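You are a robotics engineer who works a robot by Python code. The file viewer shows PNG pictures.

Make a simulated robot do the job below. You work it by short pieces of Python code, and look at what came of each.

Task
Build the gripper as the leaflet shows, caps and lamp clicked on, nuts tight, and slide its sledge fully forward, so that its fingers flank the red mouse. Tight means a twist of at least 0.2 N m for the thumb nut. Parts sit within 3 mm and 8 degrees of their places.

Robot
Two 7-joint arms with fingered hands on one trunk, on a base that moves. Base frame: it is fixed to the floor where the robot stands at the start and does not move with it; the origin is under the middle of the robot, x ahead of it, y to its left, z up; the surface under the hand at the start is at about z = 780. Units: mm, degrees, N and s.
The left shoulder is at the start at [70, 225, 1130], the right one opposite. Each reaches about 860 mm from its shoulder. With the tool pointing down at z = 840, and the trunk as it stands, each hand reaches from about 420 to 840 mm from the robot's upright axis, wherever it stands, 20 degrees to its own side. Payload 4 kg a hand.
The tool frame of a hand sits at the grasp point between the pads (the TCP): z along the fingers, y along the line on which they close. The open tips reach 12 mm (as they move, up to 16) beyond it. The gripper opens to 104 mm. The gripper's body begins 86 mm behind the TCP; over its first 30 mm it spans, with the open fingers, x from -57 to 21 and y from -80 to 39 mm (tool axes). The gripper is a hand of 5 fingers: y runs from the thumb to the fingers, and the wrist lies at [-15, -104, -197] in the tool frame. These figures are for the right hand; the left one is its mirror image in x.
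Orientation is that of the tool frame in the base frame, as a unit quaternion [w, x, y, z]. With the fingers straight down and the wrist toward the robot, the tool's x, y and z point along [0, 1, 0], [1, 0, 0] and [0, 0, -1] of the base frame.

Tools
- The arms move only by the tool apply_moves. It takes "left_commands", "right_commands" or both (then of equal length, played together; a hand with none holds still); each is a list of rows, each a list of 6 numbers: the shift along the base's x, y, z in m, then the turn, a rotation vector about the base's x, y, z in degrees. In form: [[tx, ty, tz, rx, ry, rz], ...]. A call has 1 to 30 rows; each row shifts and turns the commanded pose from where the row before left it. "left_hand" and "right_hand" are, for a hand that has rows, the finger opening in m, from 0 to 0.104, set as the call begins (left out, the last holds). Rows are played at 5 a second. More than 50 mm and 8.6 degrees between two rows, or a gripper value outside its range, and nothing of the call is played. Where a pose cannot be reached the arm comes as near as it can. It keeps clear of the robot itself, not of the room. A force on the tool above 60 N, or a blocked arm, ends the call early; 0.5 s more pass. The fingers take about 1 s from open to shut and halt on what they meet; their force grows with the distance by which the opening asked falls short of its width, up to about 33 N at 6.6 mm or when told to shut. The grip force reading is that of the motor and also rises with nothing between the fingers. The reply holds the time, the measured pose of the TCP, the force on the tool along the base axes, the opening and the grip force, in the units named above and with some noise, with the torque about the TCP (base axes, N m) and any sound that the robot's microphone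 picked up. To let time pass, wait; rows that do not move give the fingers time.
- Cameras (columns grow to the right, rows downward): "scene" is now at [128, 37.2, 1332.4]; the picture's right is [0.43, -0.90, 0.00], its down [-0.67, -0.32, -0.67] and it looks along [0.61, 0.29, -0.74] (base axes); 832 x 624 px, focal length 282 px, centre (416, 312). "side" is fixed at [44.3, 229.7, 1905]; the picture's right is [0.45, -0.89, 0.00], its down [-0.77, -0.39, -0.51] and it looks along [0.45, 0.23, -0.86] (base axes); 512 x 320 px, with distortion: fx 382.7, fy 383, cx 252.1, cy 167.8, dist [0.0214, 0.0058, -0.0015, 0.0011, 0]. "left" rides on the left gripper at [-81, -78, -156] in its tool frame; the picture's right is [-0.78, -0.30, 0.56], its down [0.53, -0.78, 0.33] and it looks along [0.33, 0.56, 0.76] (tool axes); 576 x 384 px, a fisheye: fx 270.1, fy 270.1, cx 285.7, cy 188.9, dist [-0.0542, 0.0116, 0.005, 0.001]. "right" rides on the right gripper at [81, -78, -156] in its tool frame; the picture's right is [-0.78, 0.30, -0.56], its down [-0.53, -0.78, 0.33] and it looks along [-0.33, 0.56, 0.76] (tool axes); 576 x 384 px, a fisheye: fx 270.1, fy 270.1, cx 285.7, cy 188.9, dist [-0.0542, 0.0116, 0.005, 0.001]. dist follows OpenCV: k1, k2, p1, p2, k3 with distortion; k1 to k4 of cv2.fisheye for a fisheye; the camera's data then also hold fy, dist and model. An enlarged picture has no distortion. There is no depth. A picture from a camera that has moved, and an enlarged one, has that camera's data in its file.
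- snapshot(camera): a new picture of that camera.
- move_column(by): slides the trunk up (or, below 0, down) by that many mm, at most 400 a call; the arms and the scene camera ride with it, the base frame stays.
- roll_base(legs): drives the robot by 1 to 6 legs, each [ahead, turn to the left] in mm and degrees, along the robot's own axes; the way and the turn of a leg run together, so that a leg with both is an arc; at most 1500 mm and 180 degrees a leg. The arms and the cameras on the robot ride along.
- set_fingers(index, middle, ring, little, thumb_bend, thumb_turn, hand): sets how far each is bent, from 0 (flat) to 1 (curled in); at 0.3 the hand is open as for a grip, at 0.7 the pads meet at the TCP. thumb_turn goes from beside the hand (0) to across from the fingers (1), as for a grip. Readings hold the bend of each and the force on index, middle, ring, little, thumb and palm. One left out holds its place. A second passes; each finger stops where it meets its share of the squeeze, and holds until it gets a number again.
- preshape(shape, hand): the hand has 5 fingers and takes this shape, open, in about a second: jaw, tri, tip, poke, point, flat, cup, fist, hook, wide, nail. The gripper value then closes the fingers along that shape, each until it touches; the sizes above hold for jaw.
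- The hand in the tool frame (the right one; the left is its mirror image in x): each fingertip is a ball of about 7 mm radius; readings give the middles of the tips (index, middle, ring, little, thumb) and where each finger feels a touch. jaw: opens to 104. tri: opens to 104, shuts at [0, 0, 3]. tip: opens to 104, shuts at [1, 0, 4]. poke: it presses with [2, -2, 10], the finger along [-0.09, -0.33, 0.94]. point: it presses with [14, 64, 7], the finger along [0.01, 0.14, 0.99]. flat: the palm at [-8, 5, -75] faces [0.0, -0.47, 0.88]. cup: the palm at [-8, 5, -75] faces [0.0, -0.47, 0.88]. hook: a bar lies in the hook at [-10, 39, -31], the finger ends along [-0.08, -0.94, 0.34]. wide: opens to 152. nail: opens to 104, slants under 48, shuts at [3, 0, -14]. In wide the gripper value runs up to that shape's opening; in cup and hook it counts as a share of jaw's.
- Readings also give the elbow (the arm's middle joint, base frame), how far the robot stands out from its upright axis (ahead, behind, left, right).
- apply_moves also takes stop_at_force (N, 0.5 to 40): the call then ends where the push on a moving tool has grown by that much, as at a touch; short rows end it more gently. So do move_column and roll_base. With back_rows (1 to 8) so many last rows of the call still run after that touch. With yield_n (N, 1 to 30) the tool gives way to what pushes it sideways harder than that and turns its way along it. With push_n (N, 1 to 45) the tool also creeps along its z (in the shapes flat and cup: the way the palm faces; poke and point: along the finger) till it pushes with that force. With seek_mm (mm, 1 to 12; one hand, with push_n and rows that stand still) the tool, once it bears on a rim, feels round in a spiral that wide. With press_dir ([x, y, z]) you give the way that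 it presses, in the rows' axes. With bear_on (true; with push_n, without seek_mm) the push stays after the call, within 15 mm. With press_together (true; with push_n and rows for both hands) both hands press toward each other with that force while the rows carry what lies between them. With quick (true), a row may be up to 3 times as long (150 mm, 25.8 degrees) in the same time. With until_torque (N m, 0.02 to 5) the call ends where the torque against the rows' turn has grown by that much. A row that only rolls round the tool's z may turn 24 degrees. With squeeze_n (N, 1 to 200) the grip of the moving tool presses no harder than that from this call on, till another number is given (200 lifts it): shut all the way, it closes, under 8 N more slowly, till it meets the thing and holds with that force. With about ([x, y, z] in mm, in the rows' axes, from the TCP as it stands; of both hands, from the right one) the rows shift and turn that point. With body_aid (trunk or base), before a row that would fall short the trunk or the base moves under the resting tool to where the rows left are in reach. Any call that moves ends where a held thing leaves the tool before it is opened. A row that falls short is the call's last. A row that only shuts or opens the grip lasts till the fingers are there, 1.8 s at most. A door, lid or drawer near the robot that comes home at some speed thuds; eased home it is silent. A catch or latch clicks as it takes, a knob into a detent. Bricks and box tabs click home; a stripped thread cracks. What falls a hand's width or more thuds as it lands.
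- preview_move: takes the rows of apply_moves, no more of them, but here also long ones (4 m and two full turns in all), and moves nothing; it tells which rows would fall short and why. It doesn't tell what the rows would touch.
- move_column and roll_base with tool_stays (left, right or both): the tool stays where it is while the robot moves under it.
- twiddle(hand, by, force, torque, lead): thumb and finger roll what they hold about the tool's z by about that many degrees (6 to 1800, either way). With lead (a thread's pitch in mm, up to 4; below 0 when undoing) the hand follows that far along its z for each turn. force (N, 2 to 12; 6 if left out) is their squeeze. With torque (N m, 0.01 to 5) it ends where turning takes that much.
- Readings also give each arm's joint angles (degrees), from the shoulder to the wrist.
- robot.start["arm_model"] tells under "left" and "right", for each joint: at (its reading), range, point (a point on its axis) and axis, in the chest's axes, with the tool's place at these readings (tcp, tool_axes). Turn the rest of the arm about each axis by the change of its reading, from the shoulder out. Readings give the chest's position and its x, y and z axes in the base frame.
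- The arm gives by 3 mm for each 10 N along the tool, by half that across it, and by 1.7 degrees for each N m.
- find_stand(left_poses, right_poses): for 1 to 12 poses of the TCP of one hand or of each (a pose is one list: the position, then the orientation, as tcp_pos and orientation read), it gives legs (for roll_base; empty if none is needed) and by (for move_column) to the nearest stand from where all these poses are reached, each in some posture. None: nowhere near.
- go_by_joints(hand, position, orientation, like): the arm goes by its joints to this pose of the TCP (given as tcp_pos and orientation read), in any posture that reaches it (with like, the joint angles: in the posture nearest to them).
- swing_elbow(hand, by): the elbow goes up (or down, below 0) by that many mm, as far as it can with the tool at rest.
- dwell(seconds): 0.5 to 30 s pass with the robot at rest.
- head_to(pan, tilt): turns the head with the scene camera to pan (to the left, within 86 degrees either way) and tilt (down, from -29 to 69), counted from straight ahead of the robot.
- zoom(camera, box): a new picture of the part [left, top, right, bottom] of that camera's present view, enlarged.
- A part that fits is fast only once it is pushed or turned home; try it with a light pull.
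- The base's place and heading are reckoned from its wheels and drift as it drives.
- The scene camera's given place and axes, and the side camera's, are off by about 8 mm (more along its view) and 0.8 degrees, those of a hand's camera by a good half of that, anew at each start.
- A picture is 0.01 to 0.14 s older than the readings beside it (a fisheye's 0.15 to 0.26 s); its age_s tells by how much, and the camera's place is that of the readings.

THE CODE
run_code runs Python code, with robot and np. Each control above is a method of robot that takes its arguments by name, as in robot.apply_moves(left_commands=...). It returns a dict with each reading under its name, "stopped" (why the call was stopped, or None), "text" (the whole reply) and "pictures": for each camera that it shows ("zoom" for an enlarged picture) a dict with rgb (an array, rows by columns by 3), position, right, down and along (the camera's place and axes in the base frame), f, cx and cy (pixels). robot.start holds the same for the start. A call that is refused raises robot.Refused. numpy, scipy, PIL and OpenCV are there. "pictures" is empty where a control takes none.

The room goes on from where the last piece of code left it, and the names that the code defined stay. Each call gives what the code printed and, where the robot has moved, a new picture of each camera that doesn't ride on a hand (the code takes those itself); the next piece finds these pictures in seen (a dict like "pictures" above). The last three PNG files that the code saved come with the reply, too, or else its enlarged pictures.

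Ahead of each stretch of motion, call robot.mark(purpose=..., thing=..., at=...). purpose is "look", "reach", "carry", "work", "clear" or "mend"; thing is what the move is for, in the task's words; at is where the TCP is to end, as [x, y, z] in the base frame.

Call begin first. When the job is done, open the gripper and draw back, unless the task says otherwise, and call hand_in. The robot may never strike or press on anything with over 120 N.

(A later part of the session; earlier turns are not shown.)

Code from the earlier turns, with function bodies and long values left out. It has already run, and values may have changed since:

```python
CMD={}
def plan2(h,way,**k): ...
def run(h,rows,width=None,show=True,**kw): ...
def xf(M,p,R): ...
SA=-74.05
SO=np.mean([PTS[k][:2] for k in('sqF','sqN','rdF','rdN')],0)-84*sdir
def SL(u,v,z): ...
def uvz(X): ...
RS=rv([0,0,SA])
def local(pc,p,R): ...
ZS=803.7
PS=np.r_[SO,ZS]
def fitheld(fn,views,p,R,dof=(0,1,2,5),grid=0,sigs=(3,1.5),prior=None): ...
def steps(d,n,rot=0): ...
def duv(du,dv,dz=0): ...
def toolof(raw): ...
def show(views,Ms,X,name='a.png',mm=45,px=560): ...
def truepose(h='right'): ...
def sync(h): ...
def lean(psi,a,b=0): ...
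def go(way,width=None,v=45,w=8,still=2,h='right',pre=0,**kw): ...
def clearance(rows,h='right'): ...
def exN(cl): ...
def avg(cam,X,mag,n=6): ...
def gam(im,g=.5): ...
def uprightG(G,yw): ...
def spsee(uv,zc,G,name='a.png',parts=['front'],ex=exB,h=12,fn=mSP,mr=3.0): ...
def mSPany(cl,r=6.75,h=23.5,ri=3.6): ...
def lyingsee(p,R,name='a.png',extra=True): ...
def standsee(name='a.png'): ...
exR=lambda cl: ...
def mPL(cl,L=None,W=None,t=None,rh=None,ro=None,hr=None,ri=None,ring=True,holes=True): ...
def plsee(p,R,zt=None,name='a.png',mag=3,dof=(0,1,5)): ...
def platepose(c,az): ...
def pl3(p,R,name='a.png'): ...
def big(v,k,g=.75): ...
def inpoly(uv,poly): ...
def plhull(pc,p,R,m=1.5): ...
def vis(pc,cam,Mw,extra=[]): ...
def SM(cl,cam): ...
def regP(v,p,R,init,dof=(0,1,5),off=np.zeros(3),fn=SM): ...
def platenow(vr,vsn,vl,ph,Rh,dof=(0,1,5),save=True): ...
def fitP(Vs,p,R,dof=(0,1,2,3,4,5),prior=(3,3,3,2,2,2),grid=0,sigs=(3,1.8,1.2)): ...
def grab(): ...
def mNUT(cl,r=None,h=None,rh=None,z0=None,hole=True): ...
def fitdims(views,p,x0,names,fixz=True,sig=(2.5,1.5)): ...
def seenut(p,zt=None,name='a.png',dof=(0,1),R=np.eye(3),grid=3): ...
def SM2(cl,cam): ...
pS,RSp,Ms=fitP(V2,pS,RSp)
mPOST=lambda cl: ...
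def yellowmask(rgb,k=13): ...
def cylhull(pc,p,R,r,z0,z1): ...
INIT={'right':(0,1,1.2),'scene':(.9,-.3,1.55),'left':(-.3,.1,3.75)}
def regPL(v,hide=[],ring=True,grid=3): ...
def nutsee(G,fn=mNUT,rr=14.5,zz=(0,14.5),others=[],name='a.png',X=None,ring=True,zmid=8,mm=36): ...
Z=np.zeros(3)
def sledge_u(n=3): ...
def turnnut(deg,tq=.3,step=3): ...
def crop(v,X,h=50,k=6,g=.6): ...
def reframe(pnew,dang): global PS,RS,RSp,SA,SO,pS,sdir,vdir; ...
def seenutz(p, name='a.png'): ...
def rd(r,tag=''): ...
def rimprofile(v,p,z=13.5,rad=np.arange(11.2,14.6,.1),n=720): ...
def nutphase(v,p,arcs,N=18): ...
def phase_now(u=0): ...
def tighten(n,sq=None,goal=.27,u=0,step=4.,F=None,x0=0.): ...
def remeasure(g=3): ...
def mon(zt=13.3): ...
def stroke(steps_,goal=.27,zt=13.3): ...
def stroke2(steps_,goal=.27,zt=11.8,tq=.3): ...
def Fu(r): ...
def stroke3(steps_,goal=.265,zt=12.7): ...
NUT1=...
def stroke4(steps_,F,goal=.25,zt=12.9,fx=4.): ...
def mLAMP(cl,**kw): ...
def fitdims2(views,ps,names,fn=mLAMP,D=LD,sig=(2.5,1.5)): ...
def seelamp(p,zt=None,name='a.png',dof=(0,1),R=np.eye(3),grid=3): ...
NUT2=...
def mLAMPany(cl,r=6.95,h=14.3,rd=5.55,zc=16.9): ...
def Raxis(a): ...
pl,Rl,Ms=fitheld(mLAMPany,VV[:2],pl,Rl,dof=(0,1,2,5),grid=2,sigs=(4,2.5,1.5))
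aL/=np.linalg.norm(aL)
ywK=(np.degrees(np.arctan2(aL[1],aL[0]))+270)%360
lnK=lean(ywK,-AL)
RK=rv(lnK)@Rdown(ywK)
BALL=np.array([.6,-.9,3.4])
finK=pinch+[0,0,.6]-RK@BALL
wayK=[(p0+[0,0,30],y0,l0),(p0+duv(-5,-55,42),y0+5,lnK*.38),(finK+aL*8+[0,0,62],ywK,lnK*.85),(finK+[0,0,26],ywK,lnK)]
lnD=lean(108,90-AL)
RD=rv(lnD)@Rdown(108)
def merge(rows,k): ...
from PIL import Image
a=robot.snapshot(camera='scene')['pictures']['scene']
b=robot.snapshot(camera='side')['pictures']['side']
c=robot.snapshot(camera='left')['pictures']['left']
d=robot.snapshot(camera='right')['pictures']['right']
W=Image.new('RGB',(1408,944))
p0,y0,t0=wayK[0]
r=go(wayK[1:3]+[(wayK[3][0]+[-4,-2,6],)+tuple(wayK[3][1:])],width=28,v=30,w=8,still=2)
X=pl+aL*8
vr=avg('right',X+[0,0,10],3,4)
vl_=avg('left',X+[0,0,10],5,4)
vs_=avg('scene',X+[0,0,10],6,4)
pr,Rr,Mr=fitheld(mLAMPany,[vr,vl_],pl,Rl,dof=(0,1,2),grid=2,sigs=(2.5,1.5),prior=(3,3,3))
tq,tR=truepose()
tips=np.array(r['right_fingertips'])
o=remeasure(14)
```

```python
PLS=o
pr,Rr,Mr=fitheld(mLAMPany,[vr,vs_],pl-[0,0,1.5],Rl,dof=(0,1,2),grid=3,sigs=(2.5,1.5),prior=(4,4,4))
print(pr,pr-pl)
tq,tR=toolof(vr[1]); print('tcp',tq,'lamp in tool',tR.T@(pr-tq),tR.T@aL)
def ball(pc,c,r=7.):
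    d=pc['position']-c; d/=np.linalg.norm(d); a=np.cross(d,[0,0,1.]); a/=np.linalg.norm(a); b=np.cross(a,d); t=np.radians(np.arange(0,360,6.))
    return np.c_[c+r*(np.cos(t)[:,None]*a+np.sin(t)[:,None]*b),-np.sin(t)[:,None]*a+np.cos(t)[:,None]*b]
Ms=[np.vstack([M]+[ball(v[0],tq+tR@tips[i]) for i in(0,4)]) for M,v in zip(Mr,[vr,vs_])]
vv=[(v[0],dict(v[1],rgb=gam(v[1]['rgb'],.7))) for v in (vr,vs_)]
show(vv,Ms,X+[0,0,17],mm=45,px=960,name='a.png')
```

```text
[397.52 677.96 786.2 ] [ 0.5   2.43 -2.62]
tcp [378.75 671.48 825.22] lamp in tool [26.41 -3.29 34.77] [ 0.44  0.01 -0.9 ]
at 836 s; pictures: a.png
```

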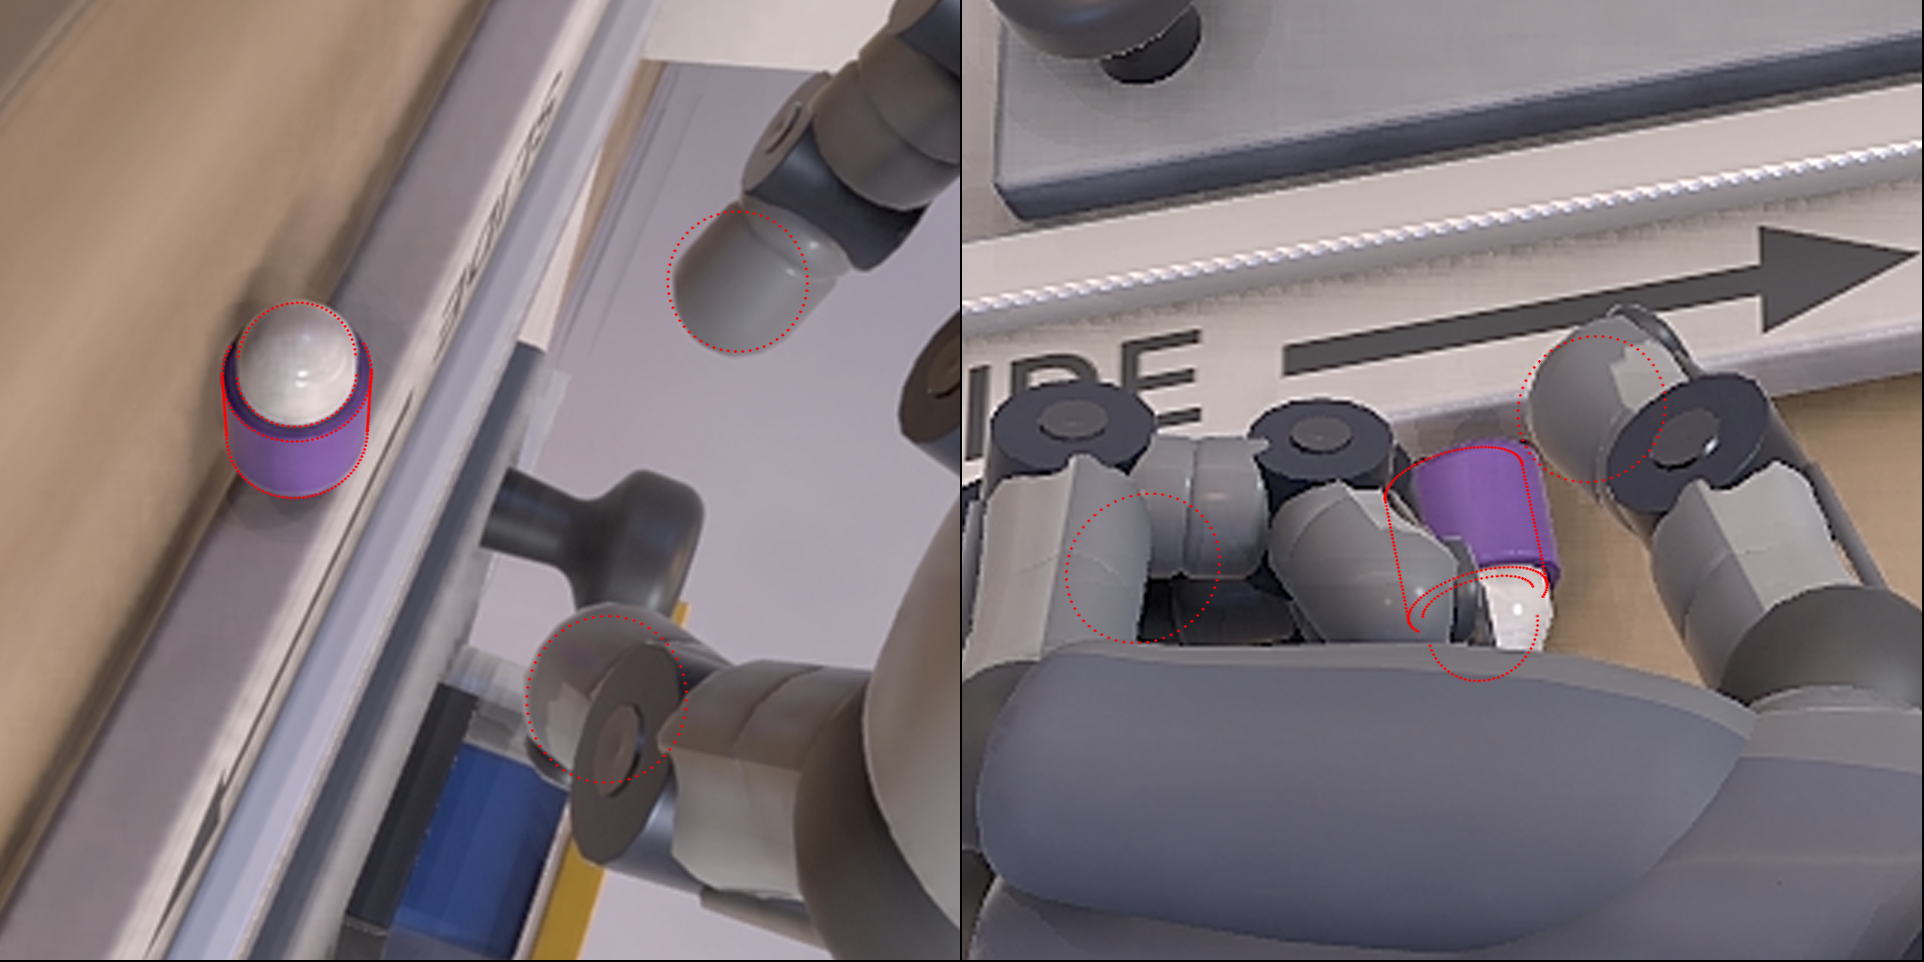

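```python
plR=pr.copy()
tgt=plR+aL*9.5-RK@BALL
print(tgt,finK)
finK2=tgt.copy()
sync('right')
r=go([(finK2+[0,0,8]+aL*1.5,ywK,lnK),(finK2+[0,0,3.0],ywK,lnK)],v=8,w=8,still=2,stop_at_force=2.5)
def lampsee(p0,R0,name='a.png',cams=('right','left','scene'),fitc=(0,),grid=2.5,dof=(0,1,2),mm=28):
    tq,tR=truepose(); X=p0+R0[:,2]*8
    V=[avg(c,X,{'right':3.5,'left':6,'scene':6}[c],4) for c in cams]
    tq,tR=toolof(V[0][1])
    p,R,_=fitheld(mLAMPany,[V[i] for i in fitc],p0,R0,dof=dof,grid=grid,sigs=(2.5,1.5),prior=(3,3,3,5,5)[:len(dof)])
    tp=np.array(robot.dwell.__self__._last['right_fingertips']) if False else np.array(r['right_fingertips'])
    Ms=[np.vstack([xf(mLAMPany(local(v[0],p,R)),p,R)]+[ball(v[0],tq+tR@tp[i]) for i in(0,4)]) for v in V]
    vv=[(v[0],dict(v[1],rgb=gam(v[1]['rgb'],.7))) for v in V]
    show(vv,Ms,X,mm=mm,px=660,name=name)
    mid=tq+tR@(tp[0]+tp[4])/2; d=mid-p; al=d@R[:,2]; off=d-al*R[:,2]
    print('lamp',p,'axis',R[:,2],'in tool',tR.T@(p-tq),tR.T@R[:,2]); print('tips',tp[0],tp[4],'pinch along',round(al,2),'off (base)',off,'off (tool)',tR.T@off)
    return p,R,V
pr,Rr,V=lampsee(plR,Rl)
```

```text
[386.27 672.92 788.23] [384.47 671.79 791.45]
rows 8 wall 358
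t=838.3 stop=stopped in row 7 (right hand): the force on the tool changed by as much as was asked; the commanded pose now lies on the row's line, as far along as the tool got p=[386.  671.2 792.8] yaw=118.07 tilt=[ 30.04 -56.46] F=[-1.9, -1.3, 0.1] T=[-0.01, 0.01, -0.06] w=27.8 g=0.1 ff=[0.1, 0.0, 0.0, 0.0, 1.2, 0.0]
   q=[29.7, 23.4, -88.6, 110.0, -32.1, -44.6, -2.4] chest z=1193.2
   >> right joints allow a turn about the tool's z of: [120.0, -130.0]
   >> stopped in row 7 (right hand): the force on the tool changed by as much as was asked; the commanded pose now lies on the row's line, as far along as the tool got
   cmd-meas [-1.49 -0.28 -0.51]
lamp [394.88 676.38 786.75] axis [-0.88 -0.47  0.  ] in tool [-0.21 -0.08 12.96] [ 0.44 -0.   -0.9 ]
tips [ 0.9 21.1  3.7] [ -0.2 -22.5   3.1] pinch along 8.83 off (base) [ 0.28 -0.53  3.72] off (tool) [-3.34 -0.6  -1.64]
at 838 s; pictures: scene, side, a.png
```

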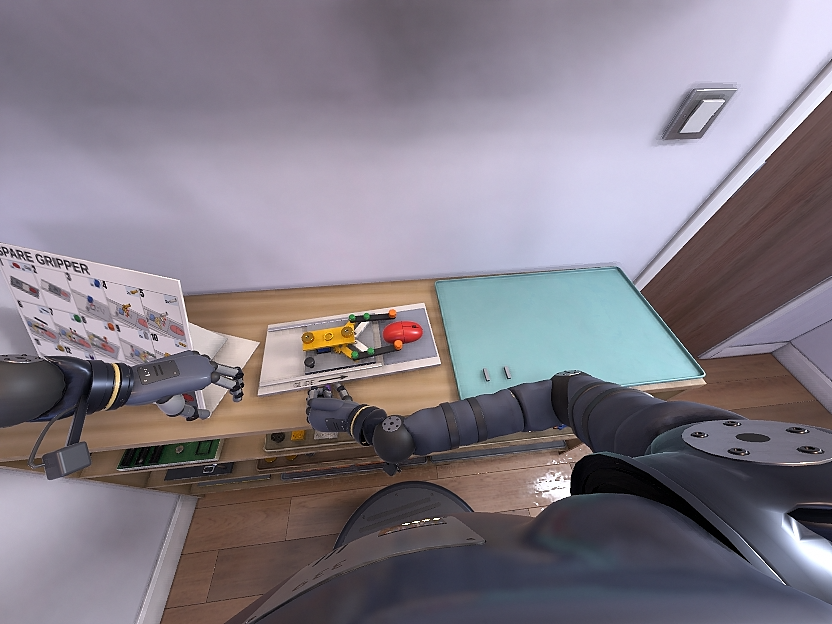

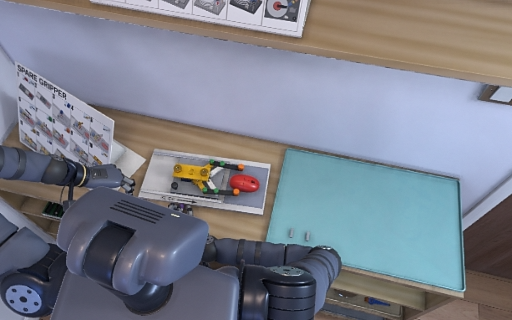

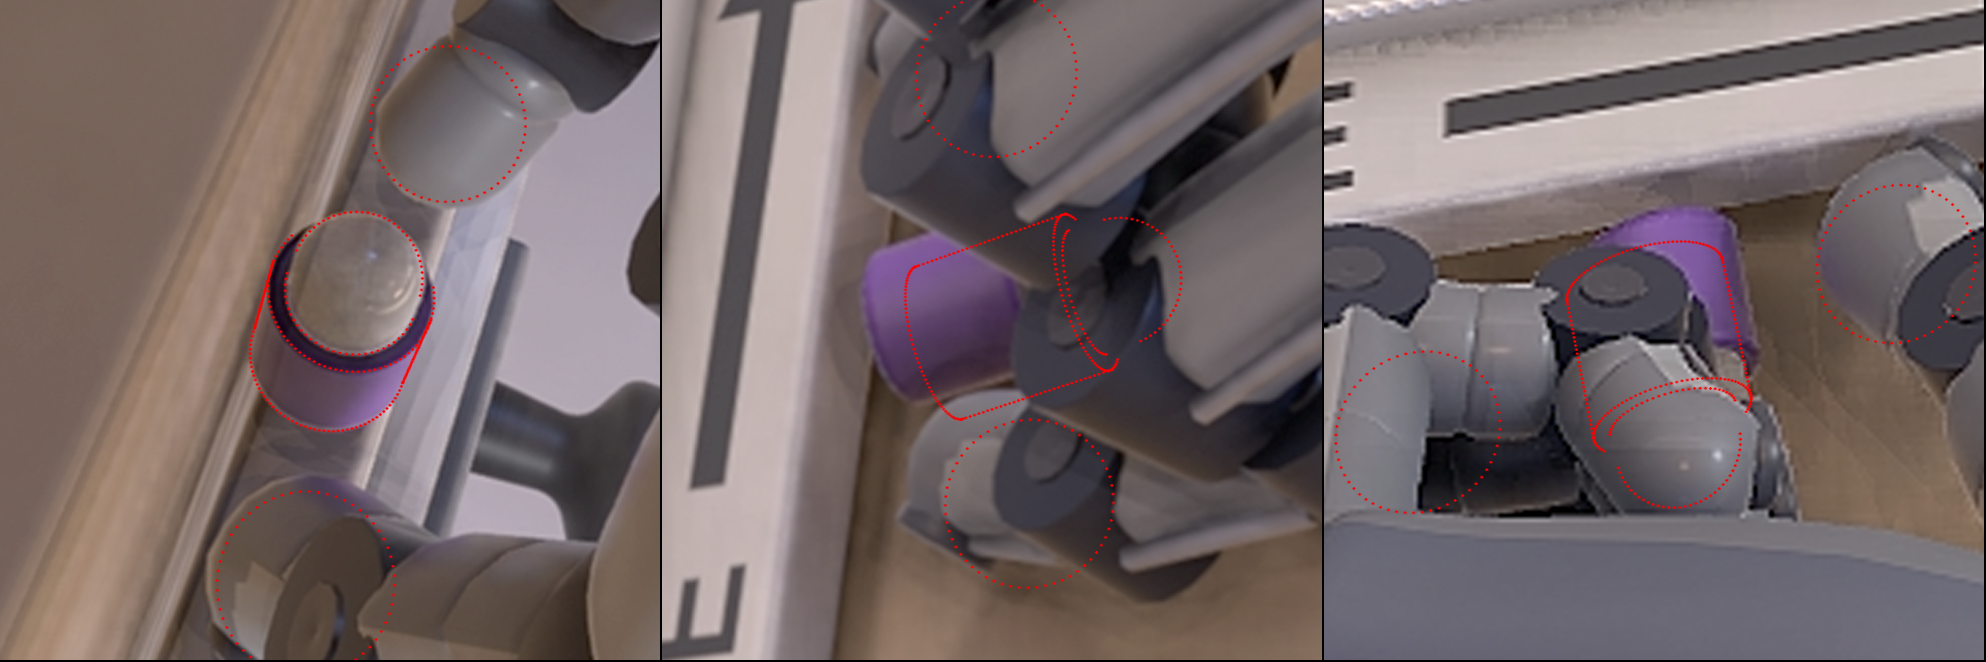

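```python
r=run('right',steps(aL*0.6+[0,0,-0.3],1)+steps(aL*0.3+[0,0,-2.6],3)+Z(2) if callable(Z) else steps(aL*0.6+[0,0,-0.3],1)+steps(aL*0.3+[0,0,-2.6],3)+[[0]*6]*2,width=20,stop_at_force=2.5)
pr,Rr,V=lampsee(pr,Rl)
```

```text
t=840.2 stop=None p=[387.6 670.5 790.8] yaw=118.07 tilt=[ 30.04 -56.46] F=[-0.1, 1.2, 0.7] T=[0.0, 0.01, 0.02] w=20.5 g=0.1 ff=[0.1, 0.0, 0.0, 0.0, 0.1, 0.1]
   q=[29.5, 23.4, -88.6, 109.6, -32.6, -44.2, -2.2] chest z=1193.2
   >> right joints allow a turn about the tool's z of: [120.0, -130.0]
   cmd-meas [-3.89 -0.01 -1.41]
lamp [396.03 676.85 786.28] axis [-0.88 -0.47  0.  ] in tool [-2.57  0.42 12.87] [ 0.44 -0.   -0.9 ]
tips [ 0.3 17.8  4.9] [ -0.1 -18.1   3.3] pinch along 9.05 off (base) [ 0.26 -0.48  1.47] off (tool) [-1.32 -0.54 -0.65]
at 840 s; pictures: scene, side, a.png
```

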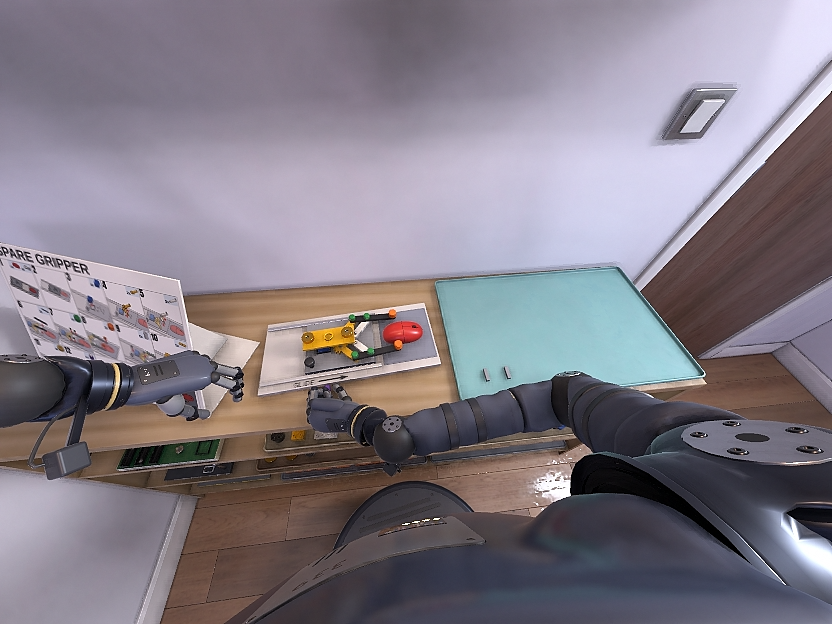

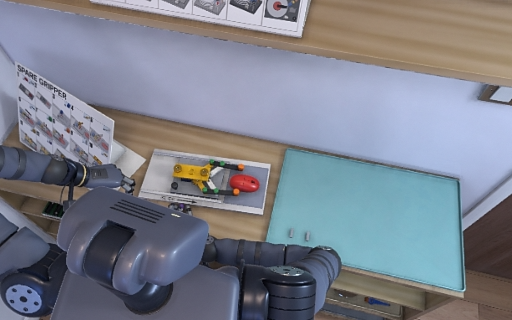

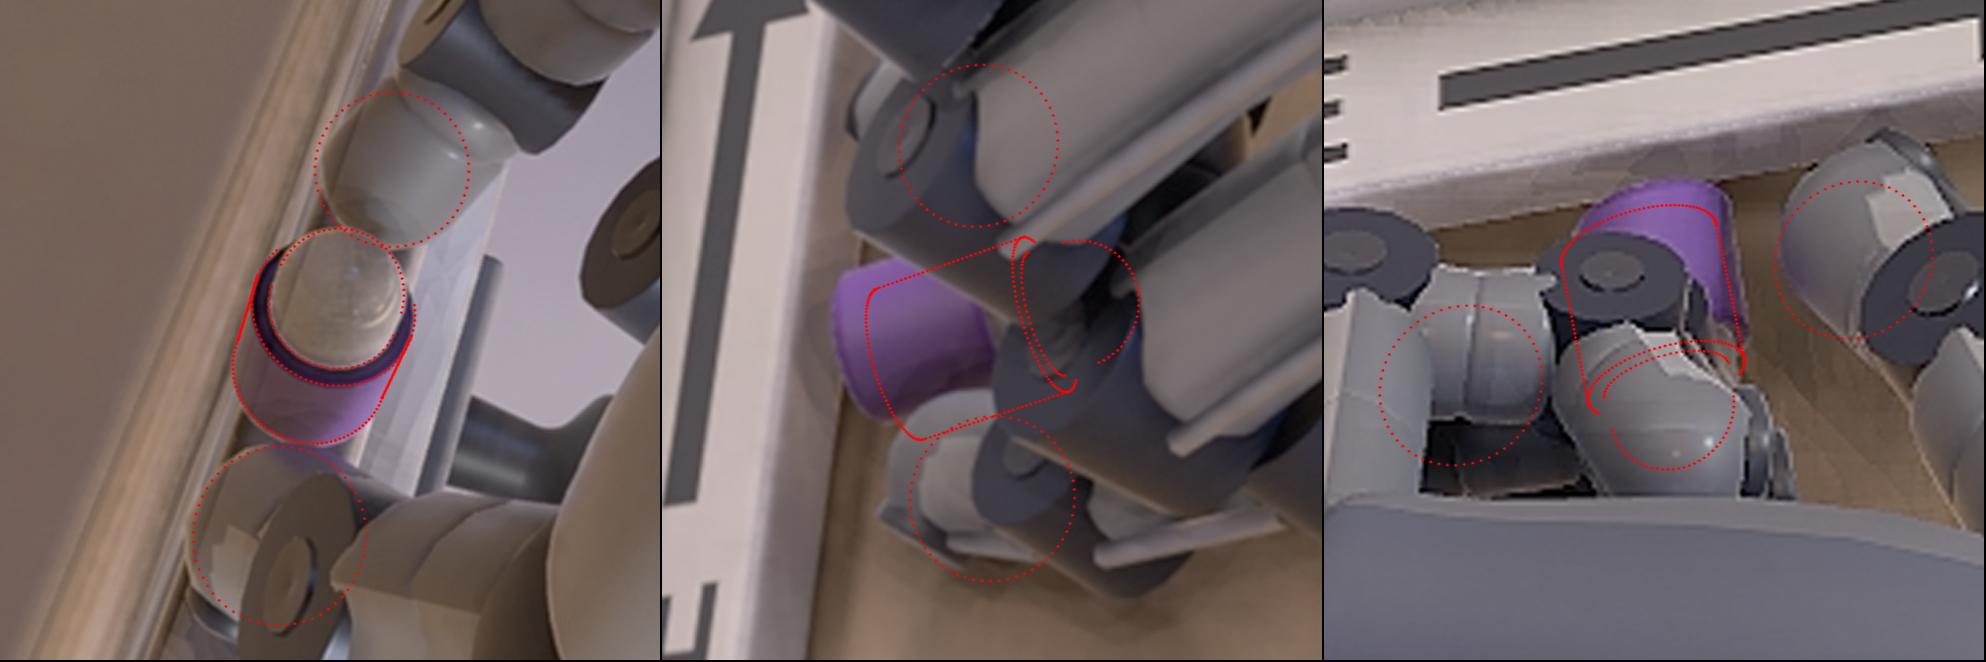

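```python
r=run('right',steps([0,0,-1.5],3)+[[0]*6]*2,stop_at_force=2)
pr,Rr,V=lampsee(pr,Rl)
```

```text
t=841.4 stop=None p=[386.9 671.4 790.3] yaw=118.07 tilt=[ 30.04 -56.46] F=[-0.4, -0.1, -0.8] T=[0.02, -0.04, 0.01] w=20.5 g=0.2 ff=[0.1, 0.0, 0.1, 0.0, 0.1, 0.1]
   q=[29.4, 23.3, -88.6, 109.4, -32.7, -44.0, -2.1] chest z=1193.2
   >> right joints allow a turn about the tool's z of: [120.0, -130.0]
   cmd-meas [-3.19 -0.91 -2.41]
lamp [395.17 677.88 786.74] axis [-0.88 -0.47  0.  ] in tool [-3.61  0.56 12.21] [ 0.44 -0.   -0.9 ]
tips [ 0.3 17.8  4.9] [ -0.1 -18.1   3.3] pinch along 8.92 off (base) [ 0.32 -0.6   0.25] off (tool) [-0.22 -0.68 -0.11]
at 841 s; pictures: scene, side, a.png
```

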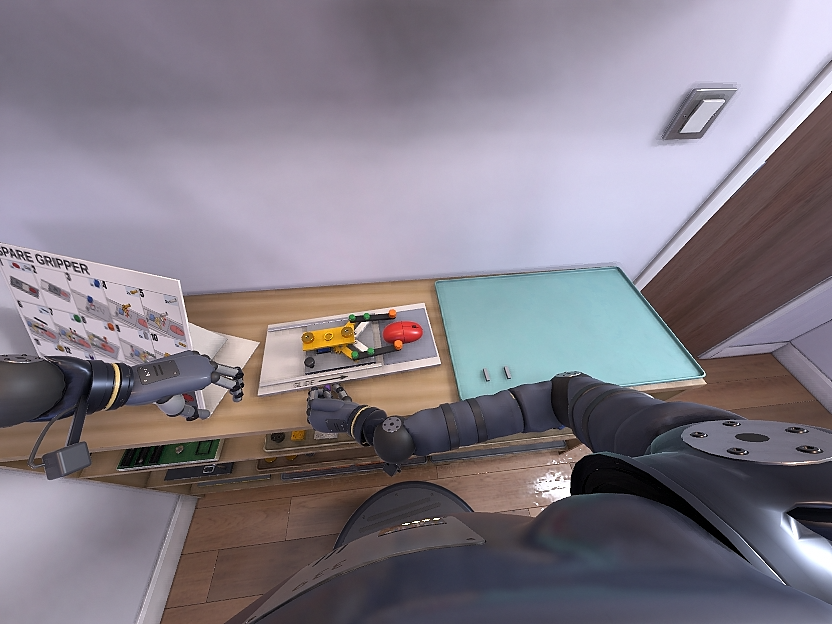

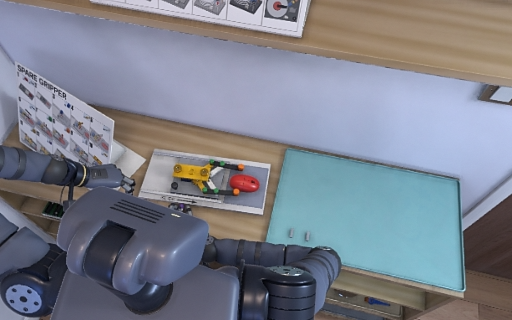

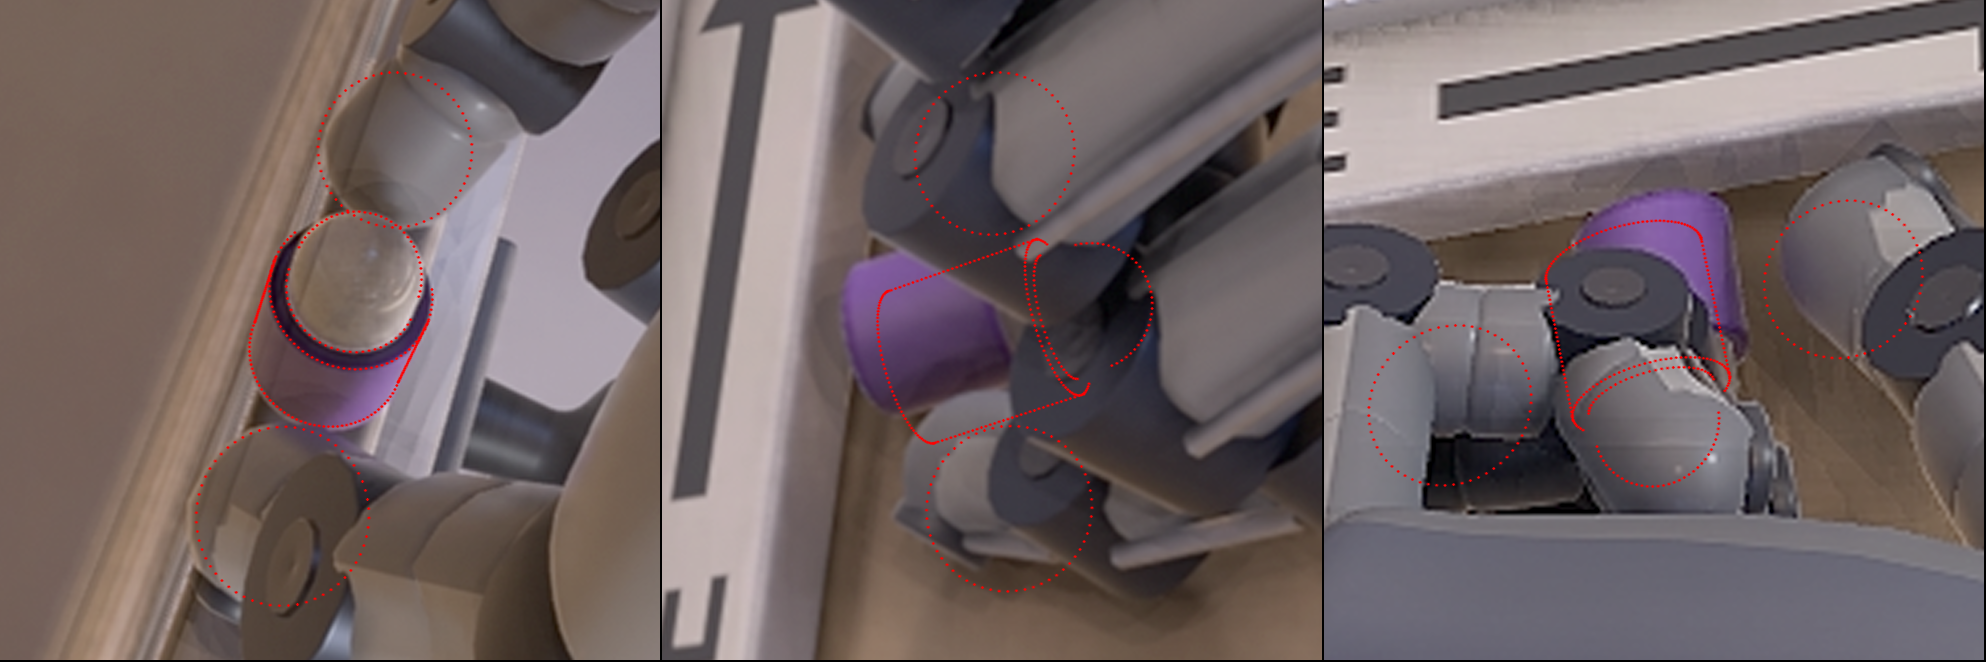

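```python
r=run('right',[[0]*6]*6,width=0,squeeze_n=6)
pr,Rr,V=lampsee(pr,Rl,dof=(0,1,2,3,4))
```

```text
t=843.5 stop=None p=[386.9 671.4 790.3] yaw=118.07 tilt=[ 30.04 -56.46] F=[-0.1, -0.1, 0.3] T=[0.02, 0.02, 0.02] w=10.7 g=5.7 ff=[5.9, 0.0, 0.0, 0.0, 5.9, 0.1]
   q=[29.4, 23.3, -88.6, 109.4, -32.7, -44.0, -2.1] chest z=1193.2
   >> right joints allow a turn about the tool's z of: [120.0, -130.0]
   cmd-meas [-3.19 -0.91 -2.41]
lamp [393.56 675.91 785.85] axis [-0.88 -0.47  0.07] in tool [-1.78 -0.43 10.5 ] [ 0.38 -0.   -0.92]
tips [ 1.  12.5  4.1] [ -0.2 -12.8   2.7] pinch along 7.4 off (base) [-0.1   0.28  0.68] off (tool) [-0.63  0.29 -0.26]
at 844 s; pictures: scene, side, a.png
```

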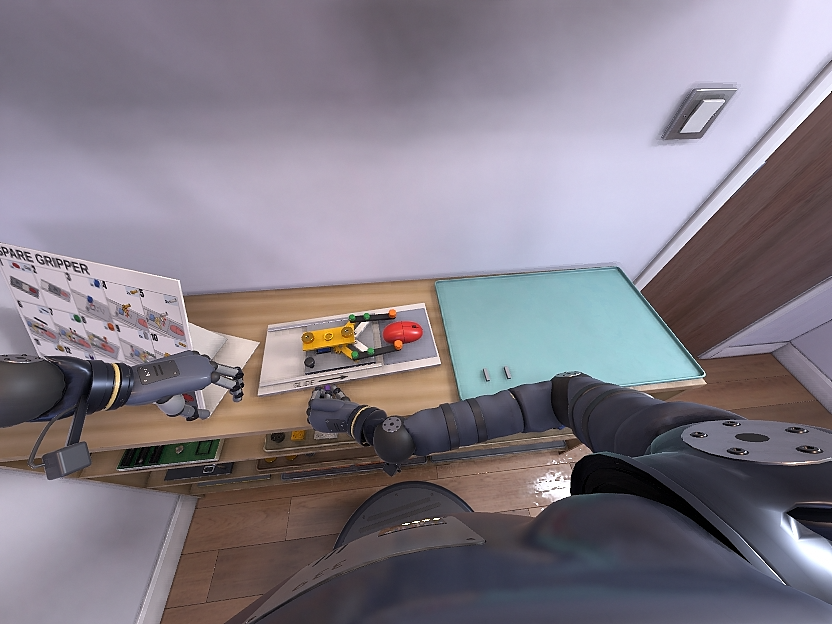

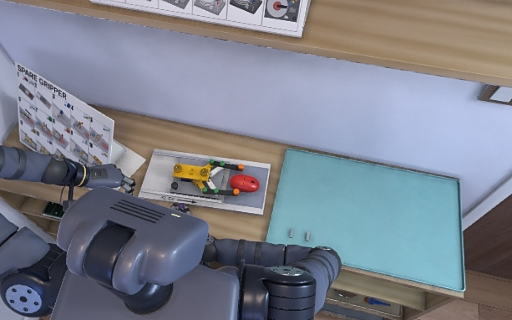

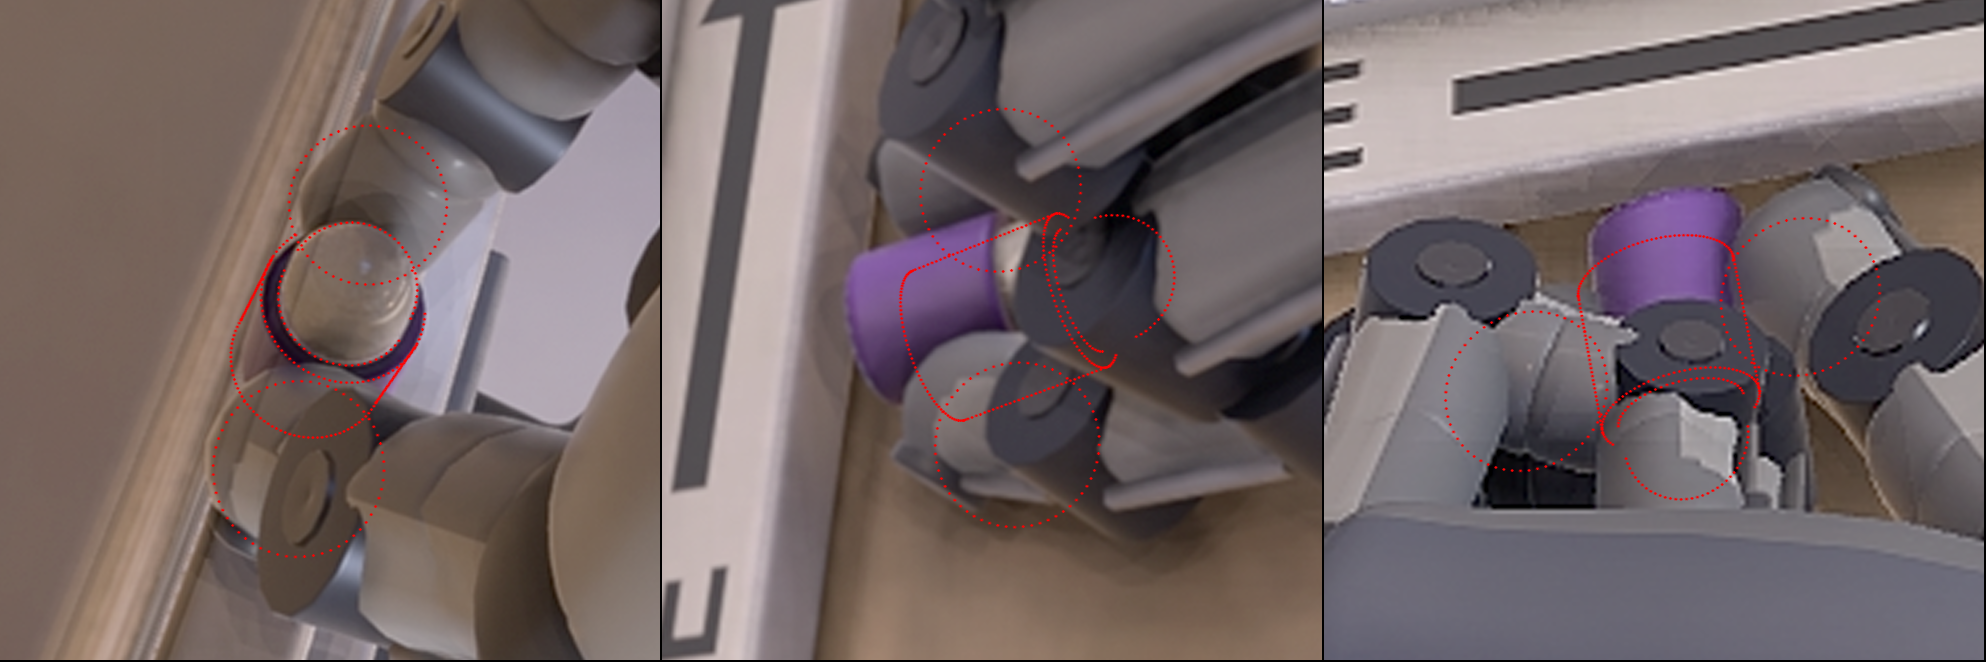

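```python
import copy
FRONT=dict(pS=pS.copy(),RSp=RSp.copy(),INIT=copy.deepcopy(INIT),SO=SO.copy(),SA=SA,PS=PS.copy(),RS=RS.copy())
print(INIT,NUT1,NUT2, uvz(NUT1[0]),uvz(NUT2[0]))
n1=uvz(NUT1[0]); n2=uvz(NUT2[0])
pnew=(PLS['scene'][0]+PLS['left'][0])/2
for c in('scene','left'): INIT[c]=np.array(INIT[c])+(PLS[c][0]-pnew)*[1,1,0]
reframe(pnew,0.5)
NUT1=(SL(*n1),)+tuple(NUT1[1:]); NUT2=(SL(*n2),)+tuple(NUT2[1:])
print(uvz(pS),pS,SA,INIT)
# lamp in tool
aT=np.array([.42,0,-.908]); aT/=np.linalg.norm(aT)
mid=np.array([.4,-.15,3.4]); GLp=mid-aT*9.0+np.array([.4,0,.2]); 
xT=np.cross([0,1.,0],aT); xT/=np.linalg.norm(xT); GL=(GLp,np.c_[xT,np.cross(aT,xT),aT])
ringtop=SL(44,.35,ZS+34.1)
finD=ringtop+np.array(INIT['right'])-RD@GLp
print(finD,RD@aT)
sync('right')
wayD=[(CMD['right'][0]+[0,0,12]+aL*2,ywK,lnK),(CMD['right'][0]+[0,0,45]+aL*2,ywK-1,lean(ywK,-56)),(SL(40,-60,885),113,lean(113,-15)),(finD+[0,0,22],108,lnD),(finD+[0,0,8],108,lnD)]
rows=plan2('right',wayD,v=22,w=7); print(len(rows),clearance(rows)); print(robot.preview_move(right_commands=rows[:30])['text'])
```

```text
{'right': (np.float64(-0.12566423103322677), np.float64(1.8351027638191226), np.float64(1.2000000000000455)), 'scene': (0.9, -0.3, 1.55), 'left': (np.float64(-1.2281896065915703), np.float64(2.1125998518149345), np.float64(3.75))} (array([485.96, 723.67, 833.  ]), array([[1., 0., 0.],
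       [0., 1., 0.],
       [0., 0., 1.]]), 14.5, 0, 14) (array([513.42, 640.06, 833.  ]), array([[1., 0., 0.],
       [0., 1., 0.],
       [0., 0., 1.]]), 14.5, 0, 14) [  0.   0. 833.] [ 88.    0.8 833. ]
[ 43.98   0.35 832.77] [497.44 692.27 832.77] -71.83999999999999 {'right': (np.float64(-0.12566423103322677), np.float64(1.8351027638191226), np.float64(1.2000000000000455)), 'scene': array([0.17, 0.41, 1.55]), 'left': array([-0.49,  1.4 ,  3.75])}
[499.64 694.99 850.88] [0.02 0.01 1.  ]
15 57.040066699119166
every row is in reach
right fingertips at the last pose, as now bent (base frame): [[495.0, 705.0, 856.0], [533.0, 702.0, 908.0], [552.0, 704.0, 907.0], [564.0, 709.0, 907.0], [504.0, 683.0, 856.0]]
at 844 s; pictures: scene, side
```

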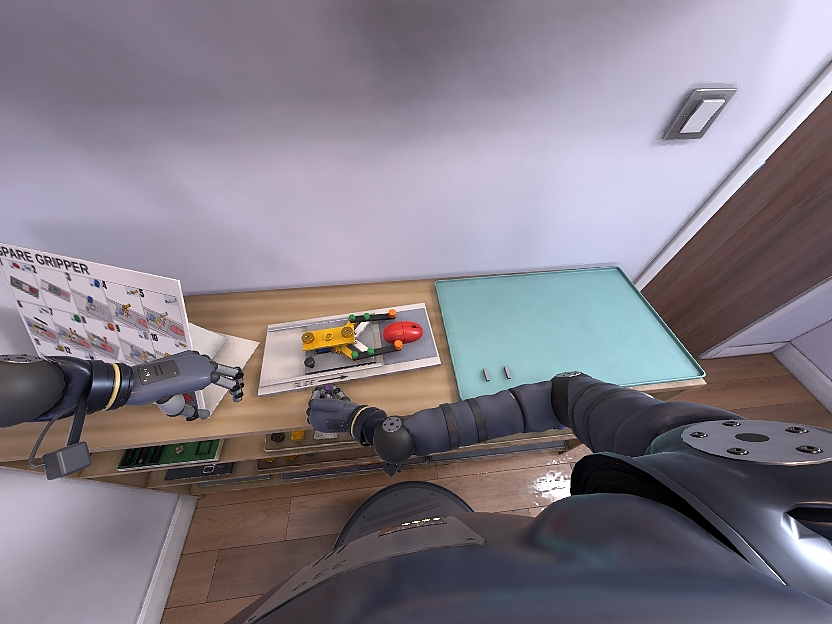

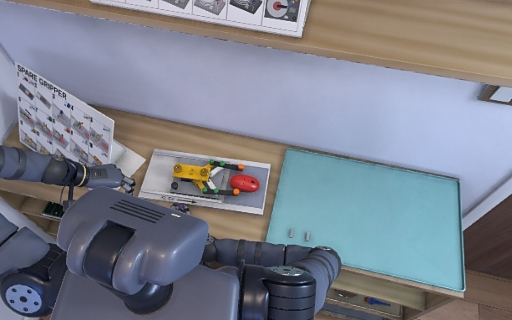

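```python
robot.mark(purpose='mend',thing='lamp',at=[float(x) for x in finD])
r=go(wayD,v=16,w=6,still=2)
print(r['right_fingertips'])
res=nutsee(GL,fn=mLAMP,rr=8,zz=(0,22),others=[NUT1,NUT2],mm=30,zmid=10)
```

```text
rows 20 wall 57
t=847.8 stop=None p=[501.1 695.5 858.1] yaw=107.94 tilt=[-7.98 24.59] F=[0.2, 0.6, 0.5] T=[0.0, -0.03, -0.01] w=10.7 g=6.1 ff=[5.9, 0.0, 0.0, 0.0, 5.8, 0.0]
   q=[63.8, 4.5, -67.4, 49.9, 100.8, -77.4, -41.8] chest z=1193.3
   >> right joints allow a turn about the tool's z of: [140.0, -20.0]
   cmd-meas [-1.46 -0.51  0.78]
[[1.0, 12.5, 4.1], [-8.1, -1.3, -59.2], [-25.2, -5.4, -65.0], [-37.5, -4.9, -70.9], [-0.2, -12.8, 2.7]]
reg [array([-1.37,  3.27,  1.2 ]), array([0.25, 0.39, 1.55]), array([-0.54,  1.42,  3.75])]
pred [43.45  1.66 41.24] [0.   0.02 1.  ]
fit3 [42.97  1.77 40.67]
fit5 [42.73  1.63 40.33] [0.   0.02 1.  ] mid [42.76  1.84 50.33]
in tool [-3.34  0.56 12.6 ] [ 0.42  0.   -0.91]
at 848 s; pictures: scene, side, a.png
```

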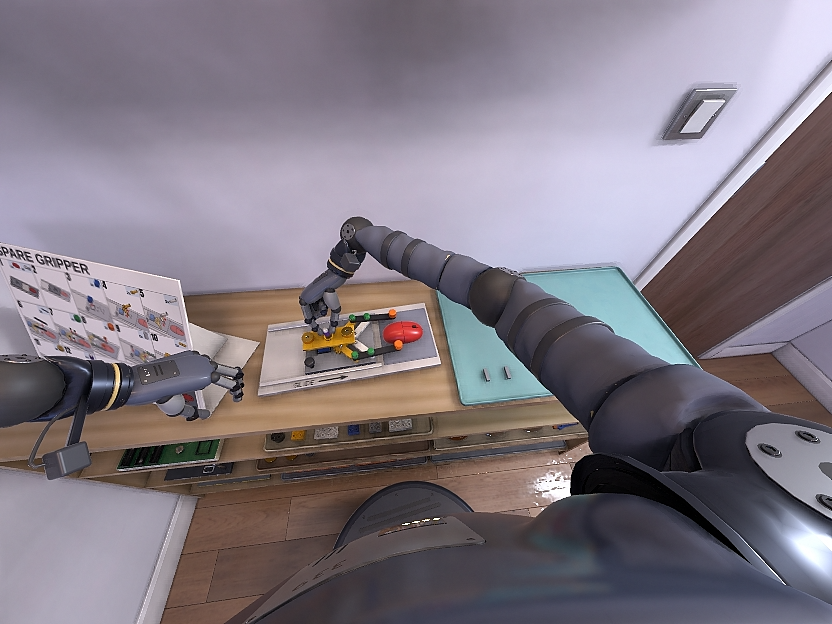

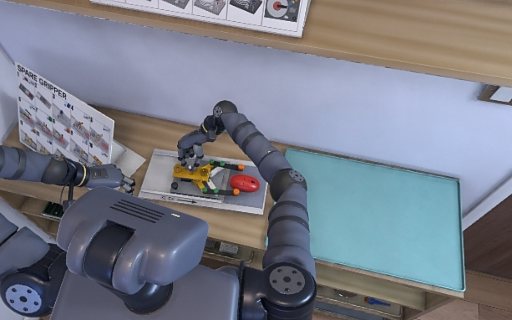

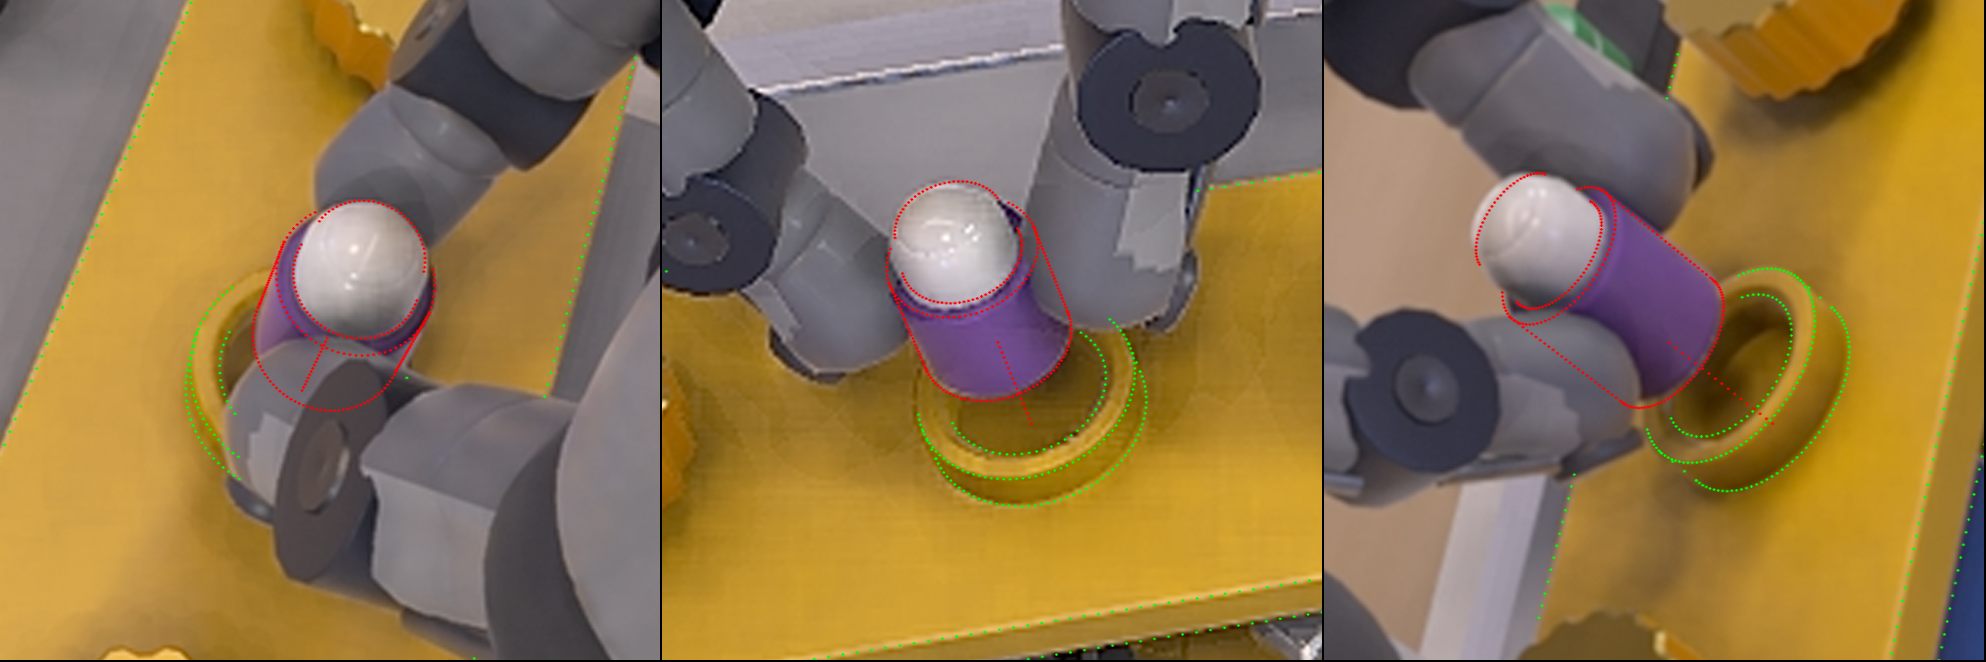

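```python
GL=res[2]
r=run('right',steps(duv(1.05,-1.05,-2.0),2)+steps([0,0,-2.4],2)+[[0]*6]*2,stop_at_force=2)
res=nutsee(GL,fn=mLAMP,rr=8,zz=(0,22),others=[NUT1,NUT2],mm=22,zmid=10)
```

```text
t=849.2 stop=None p=[500.1 692.  854.6] yaw=107.92 tilt=[-7.86 24.61] F=[0.3, 0.2, -0.3] T=[-0.02, 0.01, 0.0] w=10.7 g=6.4 ff=[5.9, 0.1, 0.0, 0.0, 5.9, 0.0]
   q=[63.3, 4.8, -67.4, 50.2, 100.6, -77.2, -42.0] chest z=1193.3
   >> right joints allow a turn about the tool's z of: [140.0, -20.0]
   cmd-meas [-1.13  1.67 -0.12]
reg [array([-2.81,  1.53,  1.2 ]), array([0.2 , 0.29, 1.55]), array([-0.81,  1.38,  3.75])]
pred [44.66  0.83 35.92] [0.   0.02 1.  ]
fit3 [45.04  0.83 36.62]
fit5 [44.97  0.51 36.68] [0.   0.04 1.  ] mid [45.01  0.94 46.67]
in tool [-2.73  0.25 12.05] [ 0.4  -0.   -0.92]
at 849 s; pictures: scene, side, a.png
```

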